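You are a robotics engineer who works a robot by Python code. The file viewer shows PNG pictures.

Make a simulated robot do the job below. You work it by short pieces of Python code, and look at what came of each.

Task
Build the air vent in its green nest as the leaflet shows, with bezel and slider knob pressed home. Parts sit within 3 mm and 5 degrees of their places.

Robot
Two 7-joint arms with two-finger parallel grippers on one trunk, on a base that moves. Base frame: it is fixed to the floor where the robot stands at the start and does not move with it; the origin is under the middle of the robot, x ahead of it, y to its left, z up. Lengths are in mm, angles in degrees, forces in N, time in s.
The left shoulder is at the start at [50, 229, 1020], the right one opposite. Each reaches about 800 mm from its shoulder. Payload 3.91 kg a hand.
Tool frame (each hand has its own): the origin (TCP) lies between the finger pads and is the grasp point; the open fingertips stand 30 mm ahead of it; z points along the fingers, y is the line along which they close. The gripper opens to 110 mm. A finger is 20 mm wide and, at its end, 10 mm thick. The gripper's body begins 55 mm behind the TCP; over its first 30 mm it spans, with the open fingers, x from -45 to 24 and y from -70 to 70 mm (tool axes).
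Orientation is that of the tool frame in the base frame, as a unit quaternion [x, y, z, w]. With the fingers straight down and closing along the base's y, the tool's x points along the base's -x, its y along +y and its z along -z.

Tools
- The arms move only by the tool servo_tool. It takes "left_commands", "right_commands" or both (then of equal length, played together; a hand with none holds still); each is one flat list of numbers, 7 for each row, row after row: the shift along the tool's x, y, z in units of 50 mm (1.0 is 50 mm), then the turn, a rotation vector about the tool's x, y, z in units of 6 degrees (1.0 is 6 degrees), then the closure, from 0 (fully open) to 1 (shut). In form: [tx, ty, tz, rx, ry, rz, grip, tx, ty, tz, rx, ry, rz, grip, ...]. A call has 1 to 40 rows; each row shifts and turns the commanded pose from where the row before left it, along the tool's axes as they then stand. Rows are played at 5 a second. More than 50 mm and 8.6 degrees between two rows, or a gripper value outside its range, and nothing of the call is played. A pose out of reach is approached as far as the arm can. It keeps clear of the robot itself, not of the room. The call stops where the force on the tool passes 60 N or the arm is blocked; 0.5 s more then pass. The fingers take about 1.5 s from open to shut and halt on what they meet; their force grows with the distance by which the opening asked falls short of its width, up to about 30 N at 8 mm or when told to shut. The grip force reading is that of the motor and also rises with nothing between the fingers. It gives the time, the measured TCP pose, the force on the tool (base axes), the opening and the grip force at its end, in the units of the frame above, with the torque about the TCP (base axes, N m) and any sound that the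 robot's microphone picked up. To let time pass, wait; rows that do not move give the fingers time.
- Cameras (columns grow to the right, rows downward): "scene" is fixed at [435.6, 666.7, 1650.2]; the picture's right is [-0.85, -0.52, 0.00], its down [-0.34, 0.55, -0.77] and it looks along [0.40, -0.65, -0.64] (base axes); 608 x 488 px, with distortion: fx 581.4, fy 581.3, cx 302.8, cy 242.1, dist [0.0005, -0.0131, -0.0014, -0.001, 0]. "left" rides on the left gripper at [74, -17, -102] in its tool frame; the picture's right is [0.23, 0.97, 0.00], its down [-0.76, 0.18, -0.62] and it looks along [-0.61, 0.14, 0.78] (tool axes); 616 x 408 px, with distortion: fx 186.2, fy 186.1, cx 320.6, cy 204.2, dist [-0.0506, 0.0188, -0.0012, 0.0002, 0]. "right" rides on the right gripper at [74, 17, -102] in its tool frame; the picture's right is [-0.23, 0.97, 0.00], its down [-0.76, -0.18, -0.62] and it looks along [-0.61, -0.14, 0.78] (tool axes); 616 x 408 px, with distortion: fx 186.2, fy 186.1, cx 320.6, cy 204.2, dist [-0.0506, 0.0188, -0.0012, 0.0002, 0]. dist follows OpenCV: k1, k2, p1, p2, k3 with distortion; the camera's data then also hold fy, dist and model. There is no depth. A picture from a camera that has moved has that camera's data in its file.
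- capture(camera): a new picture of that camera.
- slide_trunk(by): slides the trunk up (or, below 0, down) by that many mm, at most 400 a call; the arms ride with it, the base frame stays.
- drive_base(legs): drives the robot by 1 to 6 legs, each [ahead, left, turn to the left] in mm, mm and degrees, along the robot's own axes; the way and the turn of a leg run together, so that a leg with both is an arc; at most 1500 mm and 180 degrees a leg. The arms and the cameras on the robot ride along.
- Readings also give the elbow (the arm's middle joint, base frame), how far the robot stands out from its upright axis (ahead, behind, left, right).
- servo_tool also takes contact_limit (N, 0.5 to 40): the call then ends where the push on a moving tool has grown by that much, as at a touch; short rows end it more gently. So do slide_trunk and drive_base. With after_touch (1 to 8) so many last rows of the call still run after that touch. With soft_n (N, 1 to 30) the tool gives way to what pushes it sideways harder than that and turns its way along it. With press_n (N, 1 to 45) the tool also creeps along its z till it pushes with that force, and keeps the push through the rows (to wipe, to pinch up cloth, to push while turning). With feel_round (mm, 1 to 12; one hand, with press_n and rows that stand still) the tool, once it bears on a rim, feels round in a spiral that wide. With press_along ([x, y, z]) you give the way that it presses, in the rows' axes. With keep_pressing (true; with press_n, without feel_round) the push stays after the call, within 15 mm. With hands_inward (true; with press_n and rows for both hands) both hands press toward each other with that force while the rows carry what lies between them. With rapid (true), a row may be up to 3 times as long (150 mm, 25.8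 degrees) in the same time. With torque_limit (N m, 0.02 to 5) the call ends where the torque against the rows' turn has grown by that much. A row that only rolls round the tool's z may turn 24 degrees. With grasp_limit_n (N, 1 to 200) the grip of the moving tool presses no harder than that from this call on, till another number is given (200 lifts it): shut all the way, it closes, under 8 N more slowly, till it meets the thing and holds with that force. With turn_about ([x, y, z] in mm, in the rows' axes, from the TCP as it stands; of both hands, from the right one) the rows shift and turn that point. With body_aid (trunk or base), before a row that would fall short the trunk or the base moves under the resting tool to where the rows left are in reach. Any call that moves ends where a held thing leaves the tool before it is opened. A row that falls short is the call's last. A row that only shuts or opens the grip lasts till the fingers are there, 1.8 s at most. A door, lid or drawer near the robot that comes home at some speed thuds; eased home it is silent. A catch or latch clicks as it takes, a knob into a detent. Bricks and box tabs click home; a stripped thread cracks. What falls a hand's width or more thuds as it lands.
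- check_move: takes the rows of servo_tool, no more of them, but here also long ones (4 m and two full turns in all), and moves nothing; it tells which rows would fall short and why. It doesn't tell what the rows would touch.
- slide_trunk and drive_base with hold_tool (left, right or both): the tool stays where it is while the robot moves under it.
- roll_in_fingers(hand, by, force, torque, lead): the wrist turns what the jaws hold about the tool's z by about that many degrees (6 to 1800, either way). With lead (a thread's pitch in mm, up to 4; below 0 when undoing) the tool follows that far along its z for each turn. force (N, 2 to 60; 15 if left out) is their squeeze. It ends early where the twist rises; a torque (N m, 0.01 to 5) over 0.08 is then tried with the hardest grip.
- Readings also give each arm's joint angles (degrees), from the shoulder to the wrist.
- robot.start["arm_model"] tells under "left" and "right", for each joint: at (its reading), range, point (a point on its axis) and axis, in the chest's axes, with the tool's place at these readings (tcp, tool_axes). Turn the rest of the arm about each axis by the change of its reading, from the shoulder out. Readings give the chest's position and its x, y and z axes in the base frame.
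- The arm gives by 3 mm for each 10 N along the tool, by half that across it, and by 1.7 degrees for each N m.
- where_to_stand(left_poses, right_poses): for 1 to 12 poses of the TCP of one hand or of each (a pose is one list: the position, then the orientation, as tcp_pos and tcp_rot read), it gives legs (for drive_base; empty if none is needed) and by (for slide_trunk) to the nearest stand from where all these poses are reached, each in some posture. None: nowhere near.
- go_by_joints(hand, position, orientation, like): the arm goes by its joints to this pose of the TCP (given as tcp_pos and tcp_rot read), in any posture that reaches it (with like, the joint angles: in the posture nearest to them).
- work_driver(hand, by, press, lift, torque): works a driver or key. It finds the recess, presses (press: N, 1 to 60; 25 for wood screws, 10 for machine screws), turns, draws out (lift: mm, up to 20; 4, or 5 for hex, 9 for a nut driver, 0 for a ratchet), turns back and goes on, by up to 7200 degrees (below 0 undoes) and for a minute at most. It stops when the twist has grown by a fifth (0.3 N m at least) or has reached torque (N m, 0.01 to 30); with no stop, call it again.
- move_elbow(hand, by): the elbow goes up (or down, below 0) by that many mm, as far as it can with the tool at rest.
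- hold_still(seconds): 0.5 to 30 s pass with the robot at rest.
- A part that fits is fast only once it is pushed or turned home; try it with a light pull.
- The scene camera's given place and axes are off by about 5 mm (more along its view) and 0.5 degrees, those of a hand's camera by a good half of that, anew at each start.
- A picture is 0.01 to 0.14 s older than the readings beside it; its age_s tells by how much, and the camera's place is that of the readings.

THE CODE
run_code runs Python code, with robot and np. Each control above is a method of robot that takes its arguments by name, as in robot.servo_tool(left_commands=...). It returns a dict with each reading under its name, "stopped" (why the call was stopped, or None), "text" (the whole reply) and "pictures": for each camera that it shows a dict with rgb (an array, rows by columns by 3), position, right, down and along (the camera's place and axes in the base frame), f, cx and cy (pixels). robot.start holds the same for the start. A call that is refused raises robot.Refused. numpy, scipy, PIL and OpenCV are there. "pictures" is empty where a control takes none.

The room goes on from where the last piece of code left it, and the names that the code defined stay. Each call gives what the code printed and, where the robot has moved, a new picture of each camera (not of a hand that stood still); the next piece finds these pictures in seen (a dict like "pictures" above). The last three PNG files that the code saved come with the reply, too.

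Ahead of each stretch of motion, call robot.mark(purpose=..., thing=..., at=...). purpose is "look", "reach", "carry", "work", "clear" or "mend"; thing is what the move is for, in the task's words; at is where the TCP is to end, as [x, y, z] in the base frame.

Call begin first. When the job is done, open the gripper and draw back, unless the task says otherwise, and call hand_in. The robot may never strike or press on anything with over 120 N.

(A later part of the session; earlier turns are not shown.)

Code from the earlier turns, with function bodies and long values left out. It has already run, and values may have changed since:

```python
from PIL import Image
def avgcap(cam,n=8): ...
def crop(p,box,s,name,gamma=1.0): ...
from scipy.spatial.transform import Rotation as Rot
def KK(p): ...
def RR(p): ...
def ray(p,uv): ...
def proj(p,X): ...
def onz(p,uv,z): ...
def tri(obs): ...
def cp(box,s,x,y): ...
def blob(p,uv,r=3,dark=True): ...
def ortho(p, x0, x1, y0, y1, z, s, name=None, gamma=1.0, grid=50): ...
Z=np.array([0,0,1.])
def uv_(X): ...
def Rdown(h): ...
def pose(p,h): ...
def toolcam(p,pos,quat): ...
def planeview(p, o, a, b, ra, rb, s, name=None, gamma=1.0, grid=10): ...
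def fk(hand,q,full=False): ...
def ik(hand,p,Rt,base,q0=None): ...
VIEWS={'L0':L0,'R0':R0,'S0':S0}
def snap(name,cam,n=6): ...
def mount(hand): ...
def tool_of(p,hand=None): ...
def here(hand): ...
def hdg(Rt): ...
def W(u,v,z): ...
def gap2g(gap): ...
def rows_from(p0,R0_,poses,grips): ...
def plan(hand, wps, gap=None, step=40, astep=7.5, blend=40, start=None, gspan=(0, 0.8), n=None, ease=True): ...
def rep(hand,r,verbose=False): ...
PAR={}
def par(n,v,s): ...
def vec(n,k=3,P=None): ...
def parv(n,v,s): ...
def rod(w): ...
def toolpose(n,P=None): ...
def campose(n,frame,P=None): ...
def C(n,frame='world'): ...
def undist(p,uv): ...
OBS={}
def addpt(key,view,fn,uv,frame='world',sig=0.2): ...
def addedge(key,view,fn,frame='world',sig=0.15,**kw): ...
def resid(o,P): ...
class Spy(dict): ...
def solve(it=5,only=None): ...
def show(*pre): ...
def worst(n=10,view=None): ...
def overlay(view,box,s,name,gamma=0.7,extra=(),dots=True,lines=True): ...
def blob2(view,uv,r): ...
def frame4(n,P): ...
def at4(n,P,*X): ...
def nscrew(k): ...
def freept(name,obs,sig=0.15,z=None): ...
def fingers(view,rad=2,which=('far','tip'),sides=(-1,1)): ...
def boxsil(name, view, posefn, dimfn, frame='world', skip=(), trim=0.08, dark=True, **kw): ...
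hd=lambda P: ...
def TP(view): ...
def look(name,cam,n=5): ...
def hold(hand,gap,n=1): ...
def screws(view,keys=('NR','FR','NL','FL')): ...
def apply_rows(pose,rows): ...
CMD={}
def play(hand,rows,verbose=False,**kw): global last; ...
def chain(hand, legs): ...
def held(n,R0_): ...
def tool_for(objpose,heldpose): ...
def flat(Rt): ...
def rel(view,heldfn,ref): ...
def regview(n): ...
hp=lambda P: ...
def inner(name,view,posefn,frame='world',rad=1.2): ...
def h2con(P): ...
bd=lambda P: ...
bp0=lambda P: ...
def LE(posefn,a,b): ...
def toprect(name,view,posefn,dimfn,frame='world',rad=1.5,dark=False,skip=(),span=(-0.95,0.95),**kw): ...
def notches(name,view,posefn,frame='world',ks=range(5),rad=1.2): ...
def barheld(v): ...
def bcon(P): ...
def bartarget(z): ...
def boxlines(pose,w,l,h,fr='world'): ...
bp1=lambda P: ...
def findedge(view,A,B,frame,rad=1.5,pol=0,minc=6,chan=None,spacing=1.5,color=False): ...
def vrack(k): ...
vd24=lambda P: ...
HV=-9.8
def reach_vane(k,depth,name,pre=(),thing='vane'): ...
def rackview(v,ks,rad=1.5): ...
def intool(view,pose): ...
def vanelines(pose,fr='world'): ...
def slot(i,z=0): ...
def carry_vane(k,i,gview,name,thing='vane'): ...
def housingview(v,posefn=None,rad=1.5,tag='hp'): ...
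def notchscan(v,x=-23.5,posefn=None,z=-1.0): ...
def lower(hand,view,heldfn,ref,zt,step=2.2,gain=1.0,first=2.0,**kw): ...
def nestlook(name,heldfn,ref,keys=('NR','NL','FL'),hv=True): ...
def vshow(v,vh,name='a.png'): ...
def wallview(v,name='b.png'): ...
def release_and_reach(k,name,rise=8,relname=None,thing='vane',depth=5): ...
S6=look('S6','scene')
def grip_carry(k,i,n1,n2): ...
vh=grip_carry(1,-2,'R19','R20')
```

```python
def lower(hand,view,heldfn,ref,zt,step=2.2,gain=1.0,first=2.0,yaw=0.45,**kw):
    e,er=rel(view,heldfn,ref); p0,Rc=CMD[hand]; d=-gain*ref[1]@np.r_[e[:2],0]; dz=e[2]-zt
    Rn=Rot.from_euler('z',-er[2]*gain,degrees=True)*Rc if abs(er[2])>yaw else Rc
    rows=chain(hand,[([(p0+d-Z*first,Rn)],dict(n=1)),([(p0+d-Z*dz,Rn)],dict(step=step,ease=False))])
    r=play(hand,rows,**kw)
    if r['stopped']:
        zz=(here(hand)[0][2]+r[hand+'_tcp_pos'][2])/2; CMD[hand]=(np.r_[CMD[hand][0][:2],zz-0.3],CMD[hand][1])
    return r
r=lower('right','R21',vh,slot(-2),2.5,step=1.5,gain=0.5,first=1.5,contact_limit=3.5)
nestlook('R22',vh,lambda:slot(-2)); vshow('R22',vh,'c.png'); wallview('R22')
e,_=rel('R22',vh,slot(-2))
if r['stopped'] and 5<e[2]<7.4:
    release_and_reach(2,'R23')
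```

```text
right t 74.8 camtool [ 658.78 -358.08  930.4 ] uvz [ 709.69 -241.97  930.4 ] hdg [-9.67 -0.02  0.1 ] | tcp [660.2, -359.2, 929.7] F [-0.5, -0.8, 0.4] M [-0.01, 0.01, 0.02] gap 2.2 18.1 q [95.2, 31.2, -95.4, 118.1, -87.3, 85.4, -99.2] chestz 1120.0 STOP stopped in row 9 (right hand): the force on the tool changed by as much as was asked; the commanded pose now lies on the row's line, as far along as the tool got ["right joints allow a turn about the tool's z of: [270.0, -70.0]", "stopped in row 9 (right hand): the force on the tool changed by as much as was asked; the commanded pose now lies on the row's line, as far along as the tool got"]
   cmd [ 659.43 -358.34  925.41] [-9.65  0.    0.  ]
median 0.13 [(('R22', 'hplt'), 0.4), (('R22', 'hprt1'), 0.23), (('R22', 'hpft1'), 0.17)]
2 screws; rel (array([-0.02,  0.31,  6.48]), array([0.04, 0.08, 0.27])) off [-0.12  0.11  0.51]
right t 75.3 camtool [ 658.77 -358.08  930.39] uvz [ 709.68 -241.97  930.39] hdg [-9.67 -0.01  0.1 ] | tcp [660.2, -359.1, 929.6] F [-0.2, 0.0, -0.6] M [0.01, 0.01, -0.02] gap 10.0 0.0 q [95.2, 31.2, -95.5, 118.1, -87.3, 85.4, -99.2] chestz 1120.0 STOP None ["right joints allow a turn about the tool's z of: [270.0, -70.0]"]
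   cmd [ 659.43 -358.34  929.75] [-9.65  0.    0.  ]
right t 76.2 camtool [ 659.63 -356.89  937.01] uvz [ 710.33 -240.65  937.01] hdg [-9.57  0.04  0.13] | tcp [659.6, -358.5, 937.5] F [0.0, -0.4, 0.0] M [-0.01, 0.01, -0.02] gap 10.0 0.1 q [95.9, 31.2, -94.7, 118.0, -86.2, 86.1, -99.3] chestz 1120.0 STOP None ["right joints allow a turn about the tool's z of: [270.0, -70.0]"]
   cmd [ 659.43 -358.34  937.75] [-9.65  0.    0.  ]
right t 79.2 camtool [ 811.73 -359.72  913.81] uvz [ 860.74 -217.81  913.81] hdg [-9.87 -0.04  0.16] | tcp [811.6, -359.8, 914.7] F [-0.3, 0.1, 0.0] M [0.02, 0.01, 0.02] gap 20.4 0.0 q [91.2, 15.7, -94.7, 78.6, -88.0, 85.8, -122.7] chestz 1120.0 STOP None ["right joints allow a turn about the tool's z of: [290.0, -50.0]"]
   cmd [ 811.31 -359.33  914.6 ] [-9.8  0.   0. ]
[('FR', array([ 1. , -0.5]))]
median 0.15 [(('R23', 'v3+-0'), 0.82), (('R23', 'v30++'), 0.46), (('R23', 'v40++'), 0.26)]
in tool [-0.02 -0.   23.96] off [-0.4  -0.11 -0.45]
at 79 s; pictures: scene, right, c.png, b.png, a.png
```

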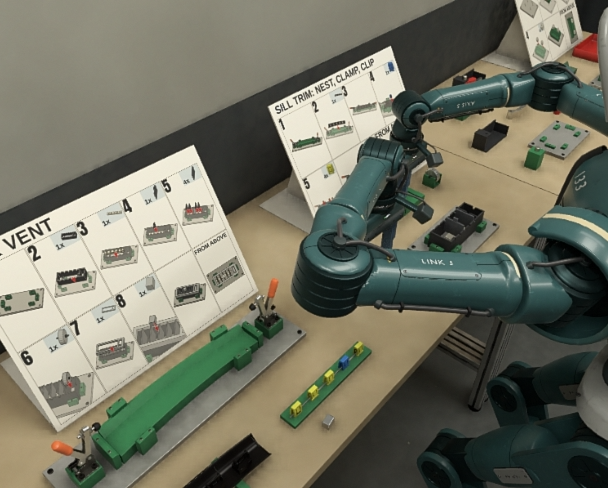

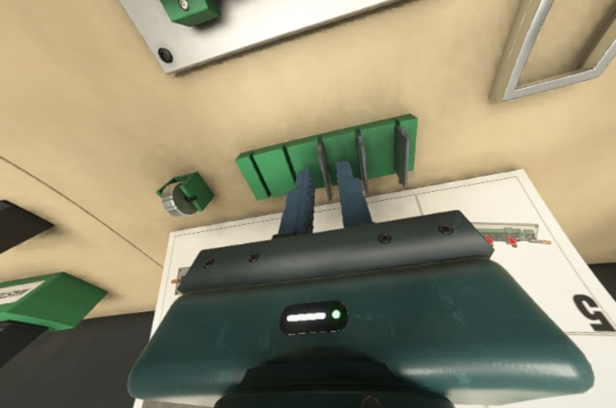

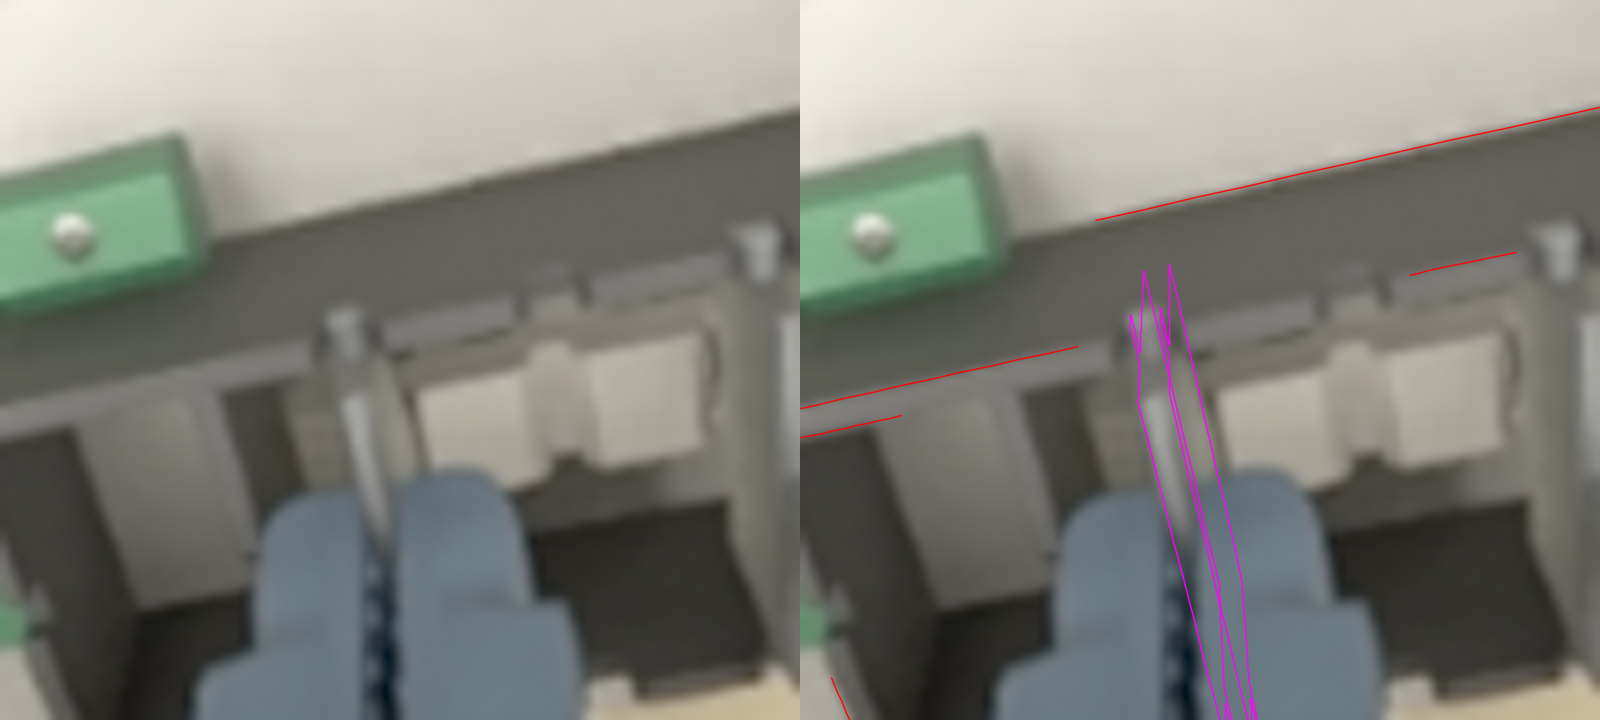

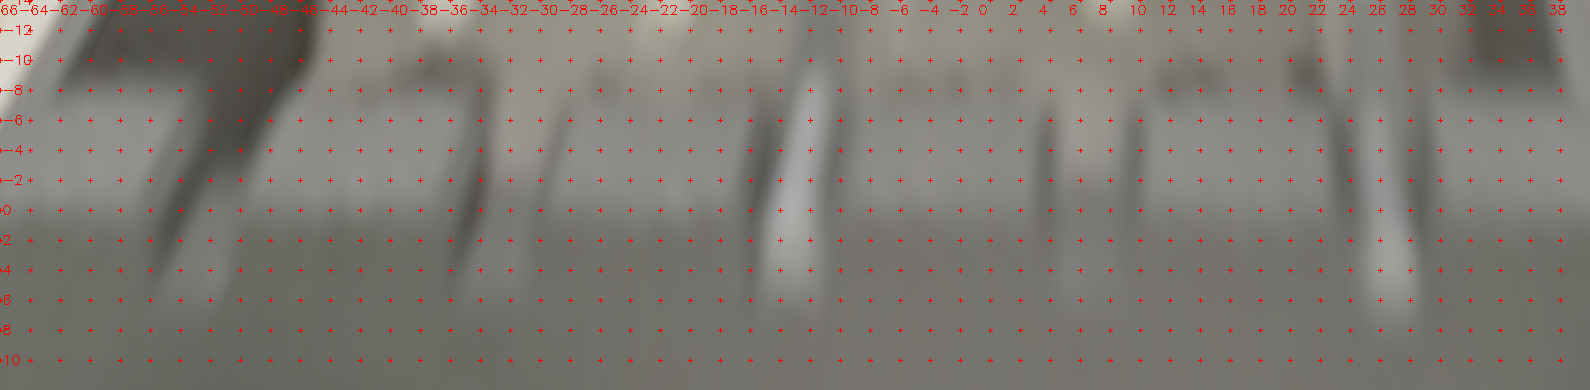

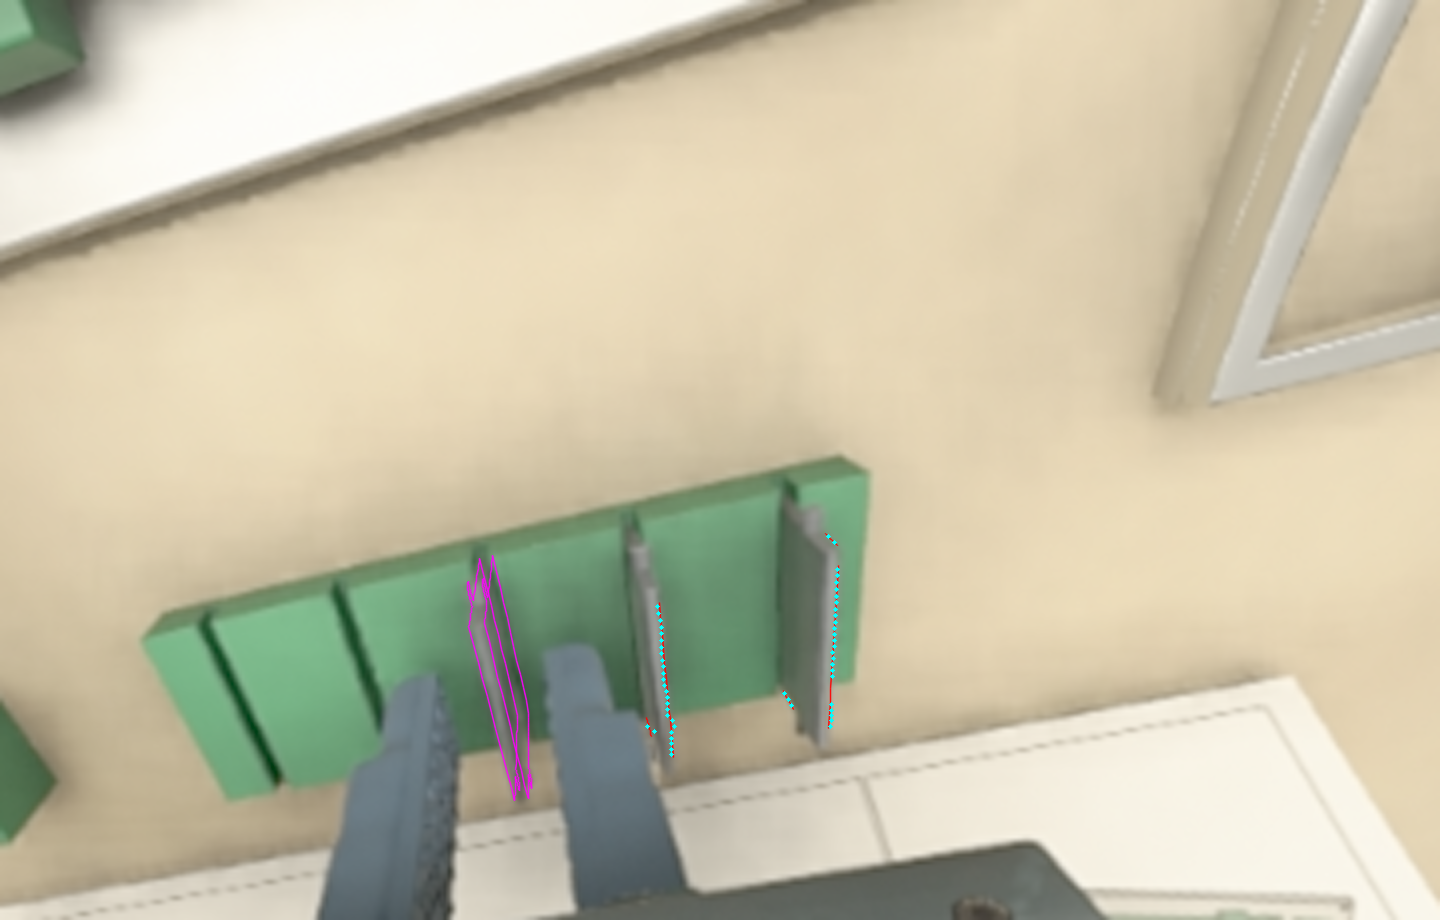

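```python
OFFN=W(-0.1,0.1,0.8)
vh=grip_carry(2,-1,'R24','R25')
```

```text
right t 80.6 camtool [ 811.31 -359.21  914.34] uvz [ 860.24 -217.38  914.34] hdg [-9.85 -0.04  0.38] | tcp [810.6, -357.9, 914.4] F [-0.4, 0.5, 0.3] M [0.04, -0.02, -0.02] gap 2.1 18.5 q [91.1, 15.7, -94.6, 78.6, -87.9, 85.7, -122.7] chestz 1120.0 STOP None ["right joints allow a turn about the tool's z of: [290.0, -50.0]"]
   cmd [ 811.31 -359.33  914.6 ] [-9.8  0.   0. ]
in tool [-0.19 -0.57 24.16]
right t 83.6 camtool [ 661.37 -337.45  962.41] uvz [ 708.77 -221.2   962.41] hdg [-9.9   0.17 -0.1 ] | tcp [662.1, -338.1, 962.6] F [0.1, -0.9, -0.3] M [0.0, 0.05, 0.0] gap 2.1 18.3 q [98.4, 27.5, -92.5, 116.1, -82.6, 88.1, -97.1] chestz 1119.9 STOP None ["right joints allow a turn about the tool's z of: [270.0, -70.0]"]
   cmd [ 662.09 -338.75  961.73] [-9.85  0.    0.  ]
median 0.12 [(('R25', 'hplt'), 0.25), (('R25', 'hpnt0'), 0.14), (('R25', 'hpft2'), 0.14)]
3 screws; rel (array([-0.31,  0.02, 39.69]), array([-0.12,  0.21, -0.07])) off [-0.35  0.17  0.44]
at 84 s; pictures: scene, right, a.png, b.png
```

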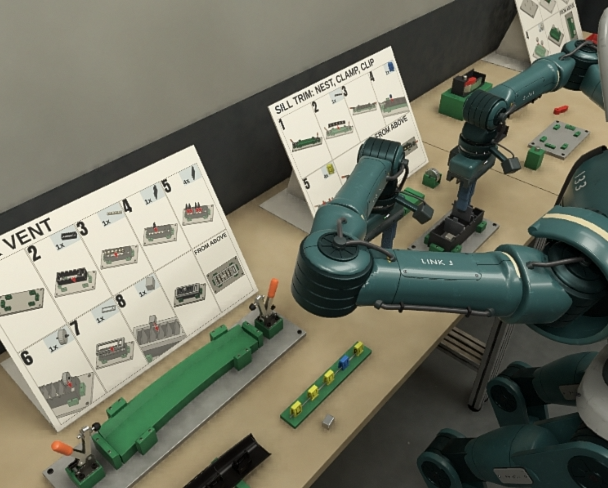

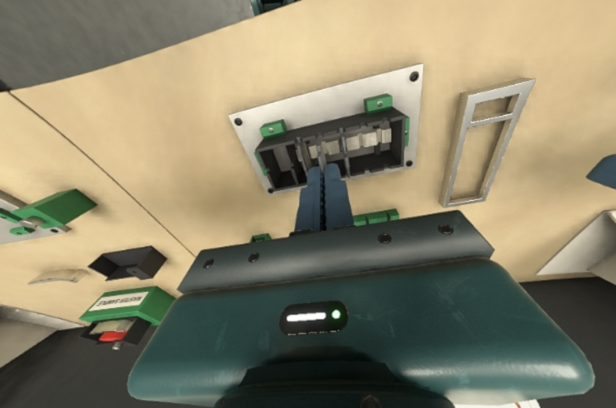

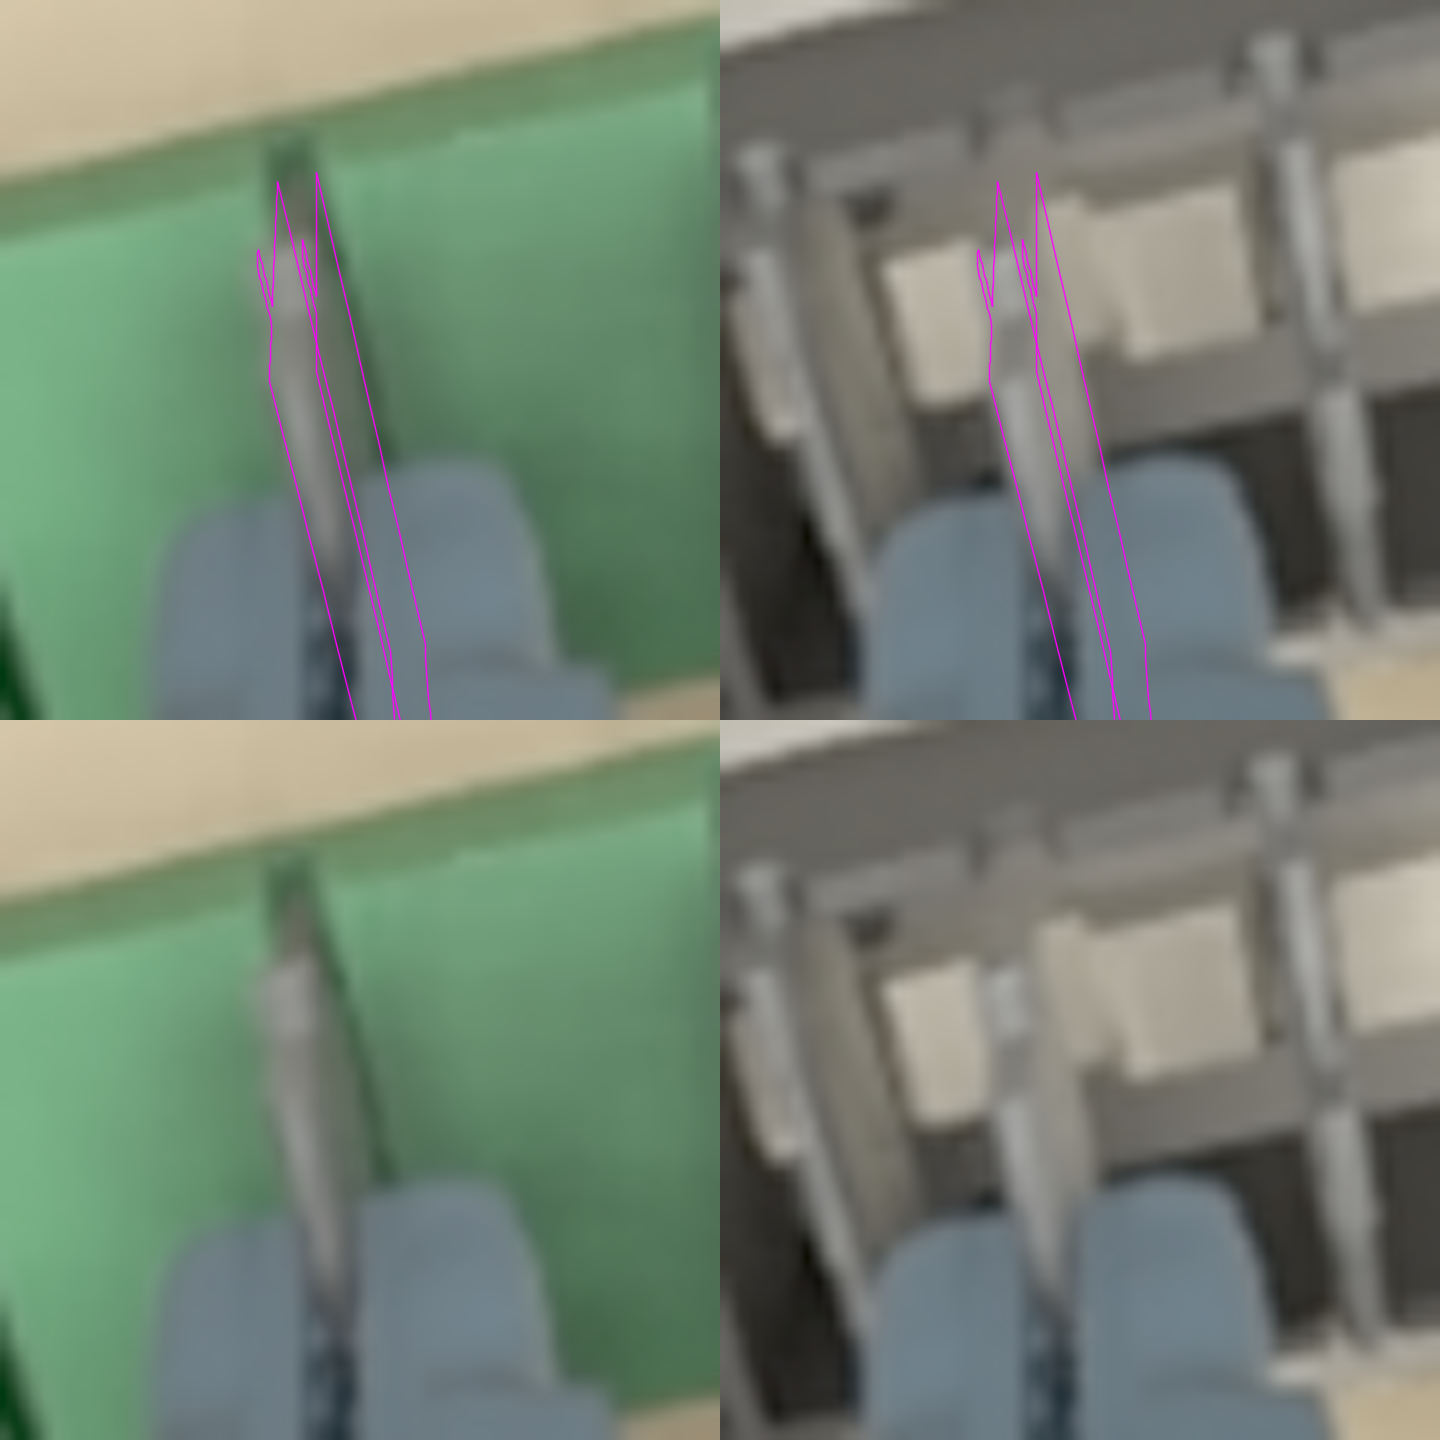

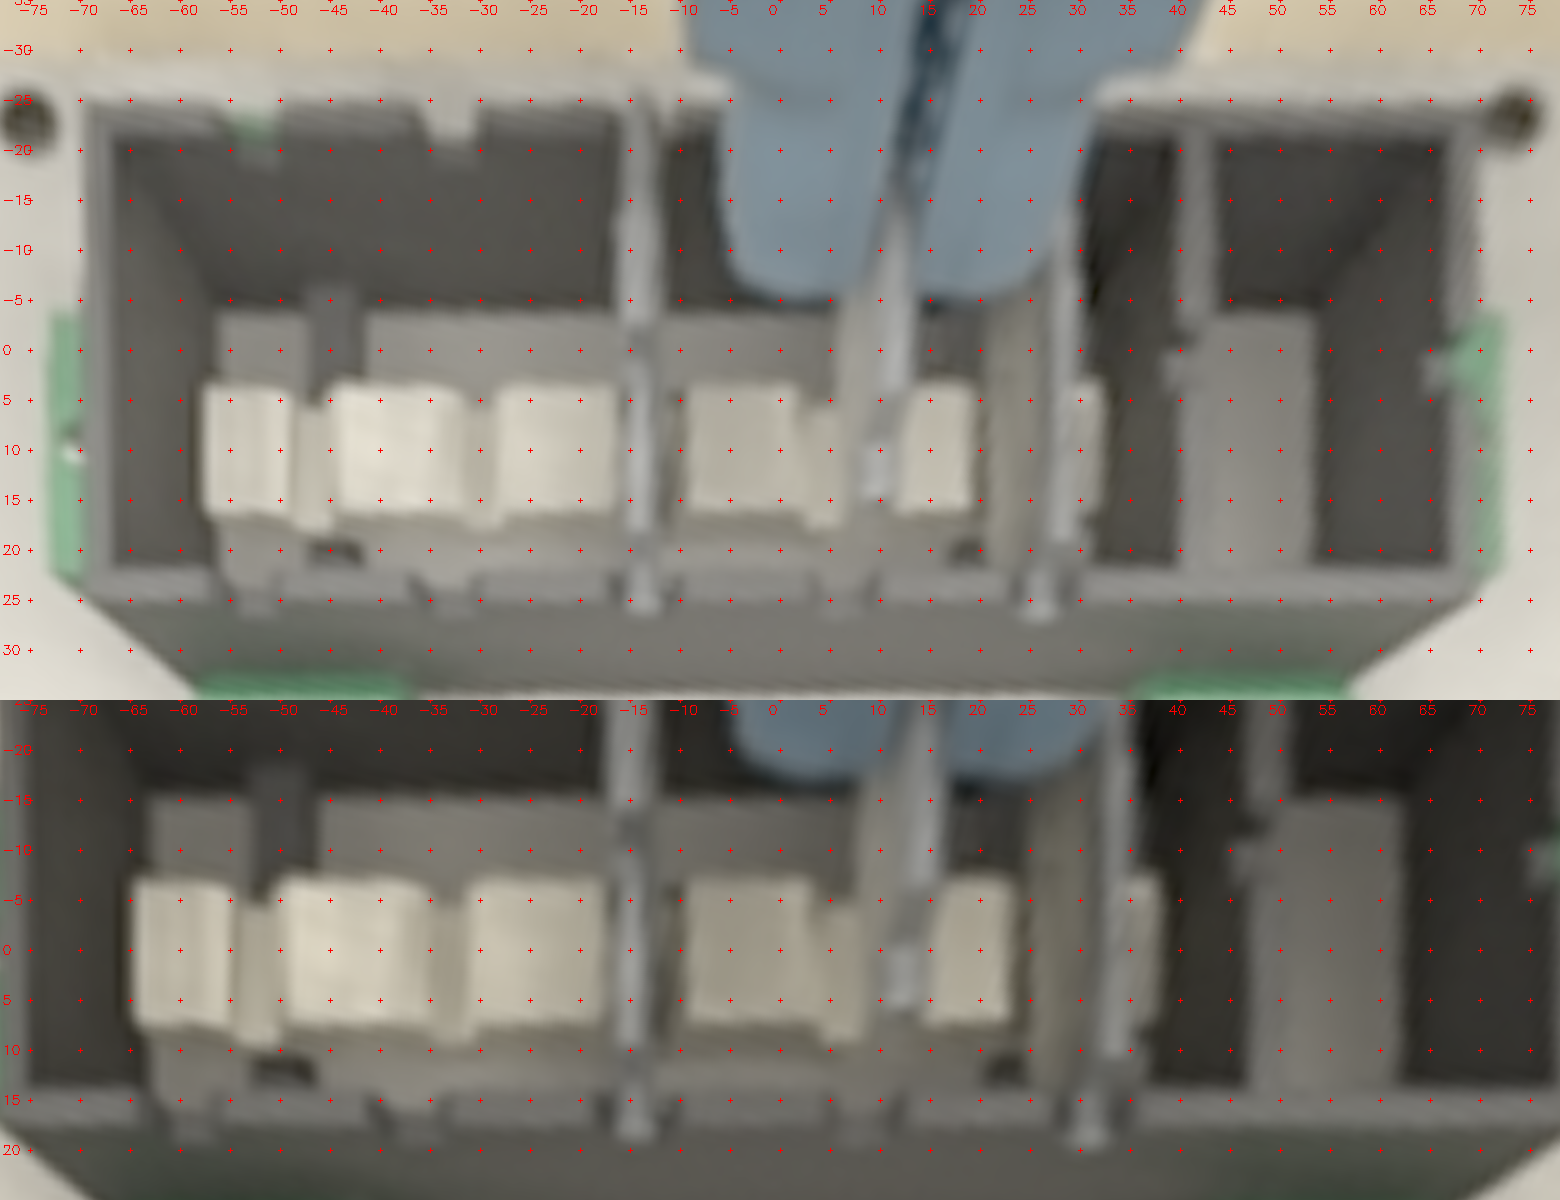

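```python
def seat(i,n0,n1,n2):
    r=lower('right',n0,vh,slot(i),14.5,gain=0.6,step=2.6,contact_limit=2.5)
    nestlook(n1,vh,lambda:slot(i)); e,er=rel(n1,vh,slot(i))
    if r['stopped'] or np.abs(e[:2]).max()>1.2:
        vshow(n1,vh,'c.png'); wallview(n1); return False
    r=lower('right',n1,vh,slot(i),2.5,step=1.6,gain=0.6,first=1.5,contact_limit=3.5)
    nestlook(n2,vh,lambda:slot(i)); vshow(n2,vh,'c.png'); wallview(n2)
    e,_=rel(n2,vh,slot(i))
    return bool(r['stopped']) and 5<e[2]<7.4
ok=seat(-1,'R25','R26','R27'); print(ok)
if ok: release_and_reach(3,'R28',rise=10)
```

```text
right t 86.1 camtool [ 662.88 -338.36  936.87] uvz [ 710.42 -221.84  936.87] hdg [-9.92  0.11 -0.02] | tcp [662.7, -340.1, 935.6] F [0.2, -0.4, -0.5] M [0.01, 0.03, 0.01] gap 2.1 18.4 q [95.7, 27.3, -94.7, 116.3, -86.2, 86.0, -96.8] chestz 1119.9 STOP None ["right joints allow a turn about the tool's z of: [270.0, -70.0]"]
   cmd [ 662.28 -338.8   936.54] [-9.85  0.    0.  ]
median 0.18 [(('R26', 'nsFL'), 1.56), (('R26', 'nsNR'), 0.52), (('R26', 'hprt1'), 0.42)]
3 screws; rel (array([ 0.7 ,  0.33, 13.78]), array([-0.1 ,  0.2 ,  0.07])) off [ 0.43  0.46 -0.22]
right t 88.0 camtool [ 661.33 -337.89  929.48] uvz [ 708.81 -221.63  929.48] hdg [-9.83  0.1  -0.04] | tcp [661.2, -338.0, 928.2] F [0.1, -0.1, 0.0] M [0.01, -0.02, 0.03] gap 2.1 18.1 q [94.9, 27.4, -95.3, 116.6, -87.3, 85.4, -96.5] chestz 1119.9 STOP stopped in row 7 (right hand): the force on the tool changed by as much as was asked; the commanded pose now lies on the row's line, as far along as the tool got ["right joints allow a turn about the tool's z of: [270.0, -70.0]", "stopped in row 7 (right hand): the force on the tool changed by as much as was asked; the commanded pose now lies on the row's line, as far along as the tool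 got"]
   cmd [ 661.83 -338.92  925.26] [-9.85  0.    0.  ]
median 0.16 [(('R27', 'nsNR'), 0.62), (('R27', 'nsNL'), 0.55), (('R27', 'hplt'), 0.32)]
2 screws; rel (array([-0.41,  0.06,  6.51]), array([-0.08,  0.2 ,  0.01])) off [-0.31  0.38  0.5 ]
True
right t 88.5 camtool [ 660.87 -338.23  929.55] uvz [ 708.42 -222.05  929.55] hdg [-9.91  0.22 -0.1 ] | tcp [662.3, -339.8, 927.8] F [1.0, -0.8, 0.0] M [-0.02, -0.01, -0.01] gap 10.0 0.1 q [94.9, 27.5, -95.3, 116.5, -87.3, 85.5, -96.7] chestz 1119.9 STOP None ["right joints allow a turn about the tool's z of: [270.0, -70.0]"]
   cmd [ 661.83 -338.92  928.54] [-9.85  0.    0.  ]
right t 89.3 camtool [ 661.04 -337.25  937.9 ] uvz [ 708.41 -221.05  937.9 ] hdg [-9.82  0.1  -0.08] | tcp [661.2, -338.4, 938.8] F [-0.9, -1.2, -0.1] M [0.02, 0.02, 0.01] gap 10.0 0.1 q [95.8, 27.4, -94.3, 116.5, -86.0, 86.3, -96.7] chestz 1119.9 STOP None ["right joints allow a turn about the tool's z of: [270.0, -70.0]"]
   cmd [ 661.83 -338.92  938.54] [-9.85  0.    0.  ]
right t 92.2 camtool [ 815.47 -327.74  915.08] uvz [ 859.03 -185.65  915.08] hdg [-9.88  0.25 -0.01] | tcp [815.5, -326.9, 915.8] F [-0.5, 0.0, 0.2] M [-0.03, 0.02, 0.01] gap 19.9 0.1 q [91.2, 10.3, -94.6, 74.8, -87.5, 86.3, -121.1] chestz 1119.9 STOP None ["right joints allow a turn about the tool's z of: [290.0, -50.0]"]
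   cmd [ 816.46 -327.49  914.71] [-9.8  0.   0. ]
[('FR', array([-0.6, -0.1]))]
median 0.29 [(('R28', 'v4+-0'), 0.52), (('R28', 'v40++'), 0.46), (('R28', 'v4-+0'), 0.12)]
in tool [-0.04 -0.11 25.11] off [-0.37  0.04  0.69]
at 92 s; pictures: scene, right, c.png, b.png, a.png
```

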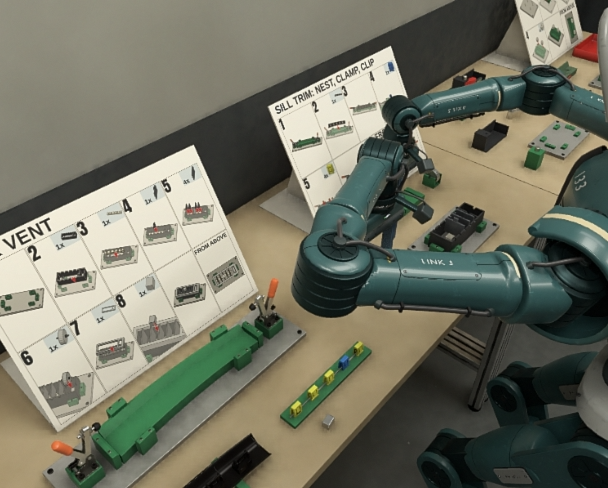

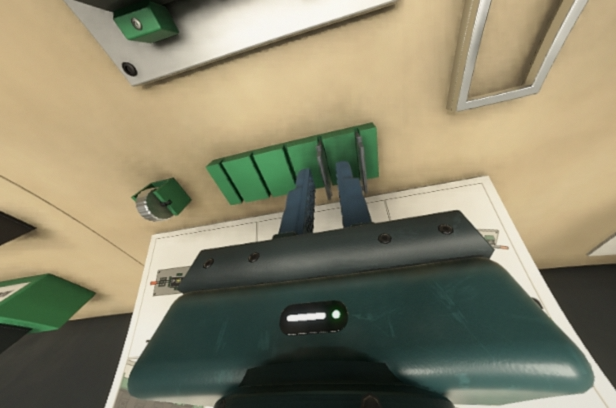

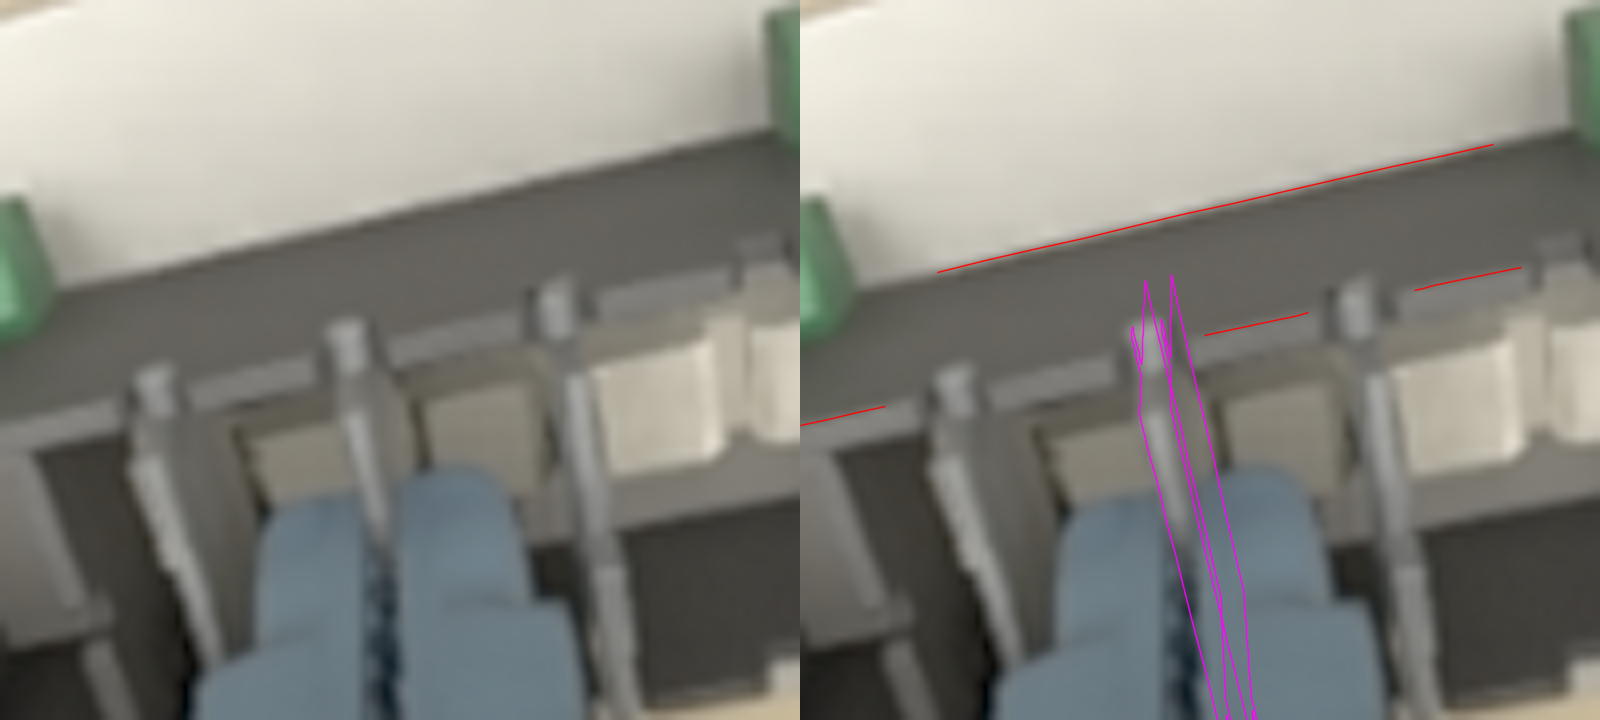

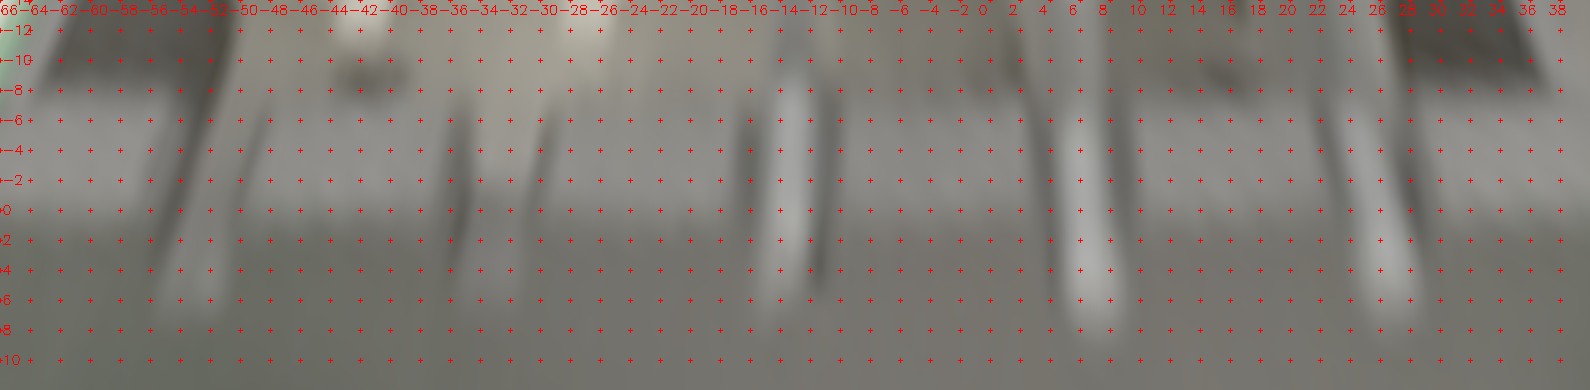

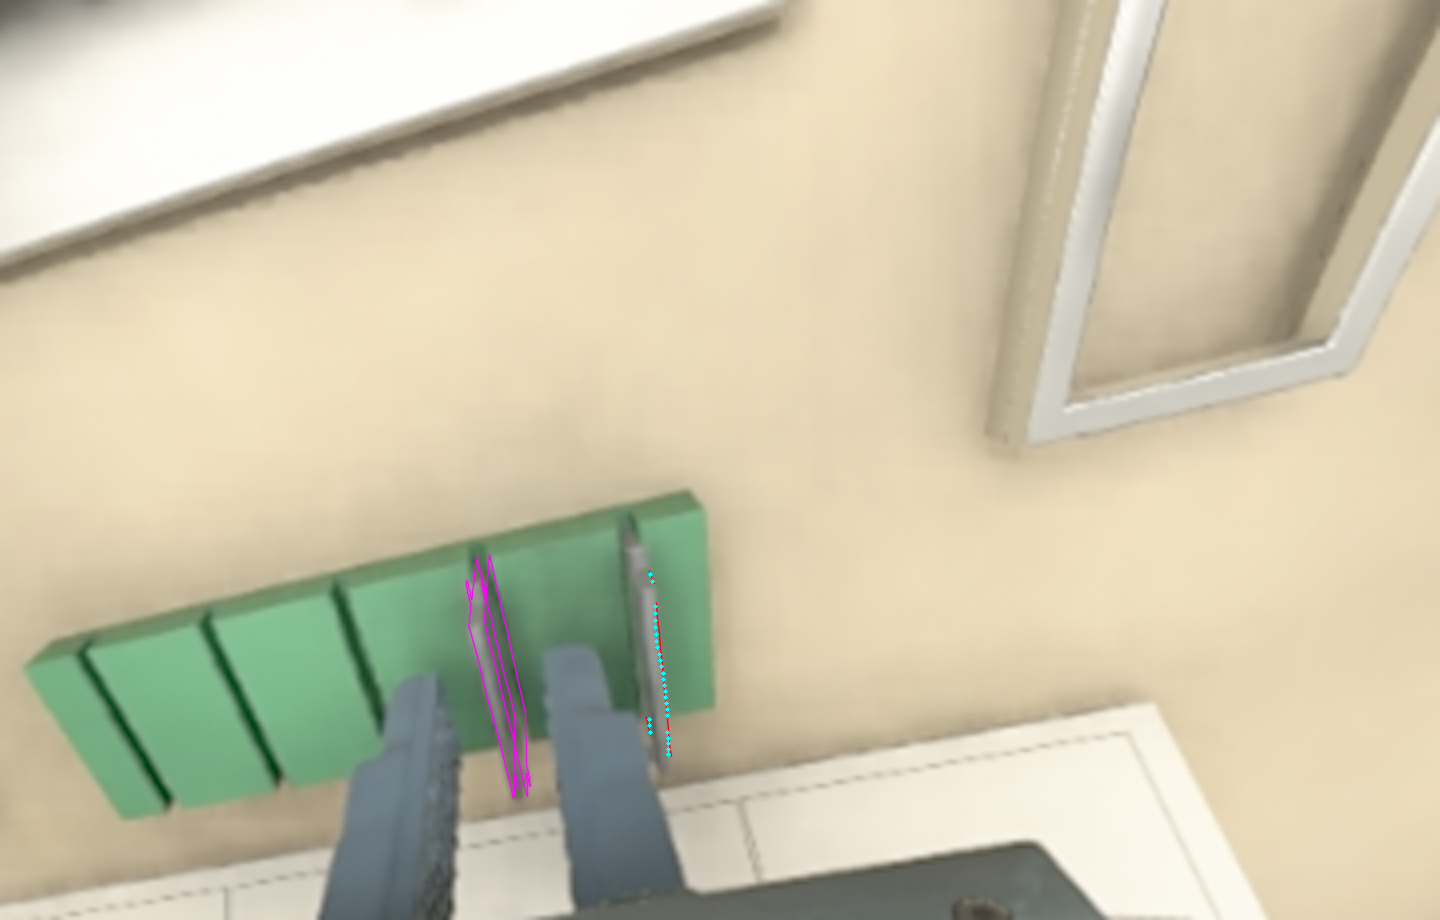

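```python
OBS.pop(('R26','nsFL'),None)
q=[uv_(onz(C('R28'),cp((200,0),4,*a),863.3)) for a in((25,667),(707,510),(714,708),(123,820))]; print(np.array(q))
parv('rk',[q[0][0],q[3][0],q[0][1],q[1][1],863.3],2); par('rka',0,0.3)
def rackedges(v):
    def pt(P,u,v_): return W(u-np.radians(P['rka'])*(v_+217),v_+np.radians(P['rka'])*(u-859),P['rk4'])
    for j,(a,b) in enumerate(((-294,-285),(-277,-254),(-245,-222),(-213,-190),(-181,-158))):
        addedge(f'rkn{j}',v,lambda P,a=a,b=b:(pt(P,P['rk0'],a),pt(P,P['rk0'],b)),color=True,minc=3,sig=0.2)
    addedge('rkr',v,lambda P:(pt(P,839,P['rk2']),pt(P,858 if v in('R11','R12') else 879,P['rk2'])),color=True,minc=3,sig=0.2)
    addedge('rkl',v,lambda P:(pt(P,839,P['rk3']),pt(P,850,P['rk3'])),color=True,minc=3,sig=0.2)
    if v not in('R11','R12'): addedge('rkf',v,lambda P:(pt(P,P['rk1'],-295),pt(P,P['rk1'],-285)),color=True,minc=3,sig=0.2)
for v in('R11','R12','R18','R19','R23','R24','R28'): rackedges(v)
solve(4); show('rk','vk3','vk4'); worst(view='R28')
_rv=rackview
def rackview(v,ks,rad=1.5): _rv(v,ks,rad); rackedges(v)
vh=grip_carry(3,1,'R29','R30')
```

```text
[[ 835.87 -296.09  863.3 ]
 [ 836.58 -135.98  863.3 ]
 [ 884.6  -136.69  863.3 ]
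 [ 883.66 -297.11  863.3 ]]
vk3_0=859.54±0.19; vk3_1=-185.33±0.13; vk3_2=1.55±0.31; vk3_3=-0.04±0.09; vk4_0=859.63±0.19; vk4_1=-153.34±0.13; vk4_2=2.06±0.28; vk4_3=0.00±0.09; rk0=835.32±0.17; rk1=883.16±0.23; rk2=-296.39±0.17; rk3=-136.34±0.18; rk4=864.22±0.39; rka=-0.03±0.04
median 0.12 [(('R28', 'v4+-0'), 0.6), (('R28', 'v40++'), 0.45), (('R28', 'rkn4'), 0.25), (('R28', 'rkl'), 0.17), (('R28', 'rkf'), 0.16), (('R28', 'rkn1'), 0.13), (('R28', 'rkn3'), 0.12), (('R28', 'rkn2'), 0.11), (('R28', 'v4-+0'), 0.09), (('R28', 'rkr'), 0.07)]
right t 93.5 camtool [ 815.5  -327.63  914.87] uvz [ 859.04 -185.54  914.87] hdg [-9.87  0.24  0.05] | tcp [815.5, -326.8, 915.6] F [0.9, 0.4, 0.4] M [0.0, -0.03, 0.0] gap 2.1 18.7 q [91.2, 10.3, -94.6, 74.8, -87.5, 86.2, -121.1] chestz 1119.9 STOP None ["right joints allow a turn about the tool's z of: [290.0, -50.0]"]
   cmd [ 816.46 -327.49  914.71] [-9.8  0.   0. ]
in tool [-0.42 -0.31 24.54]
right t 96.5 camtool [ 667.81 -299.11  961.87] uvz [ 708.66 -182.32  961.87] hdg [-9.92  0.03 -0.04] | tcp [667.2, -300.3, 962.0] F [-0.3, -0.2, -0.3] M [-0.08, 0.03, 0.01] gap 2.1 17.5 q [97.7, 20.1, -91.4, 112.3, -82.9, 88.5, -93.5] chestz 1118.9 STOP None ["right joints allow a turn about the tool's z of: [270.0, -80.0]"]
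   cmd [ 668.62 -299.3   962.11] [-9.88  0.    0.  ]
median 0.16 [(('R30', 'hplt'), 0.52), (('R30', 'nsNL'), 0.46), (('R30', 'nsNR'), 0.41)]
3 screws; rel (array([-0.35, -0.72, 39.7 ]), array([-0.03,  0.1 , -0.03])) off [-0.47 -0.62  0.49]
at 97 s; pictures: scene, right, a.png, b.png
```

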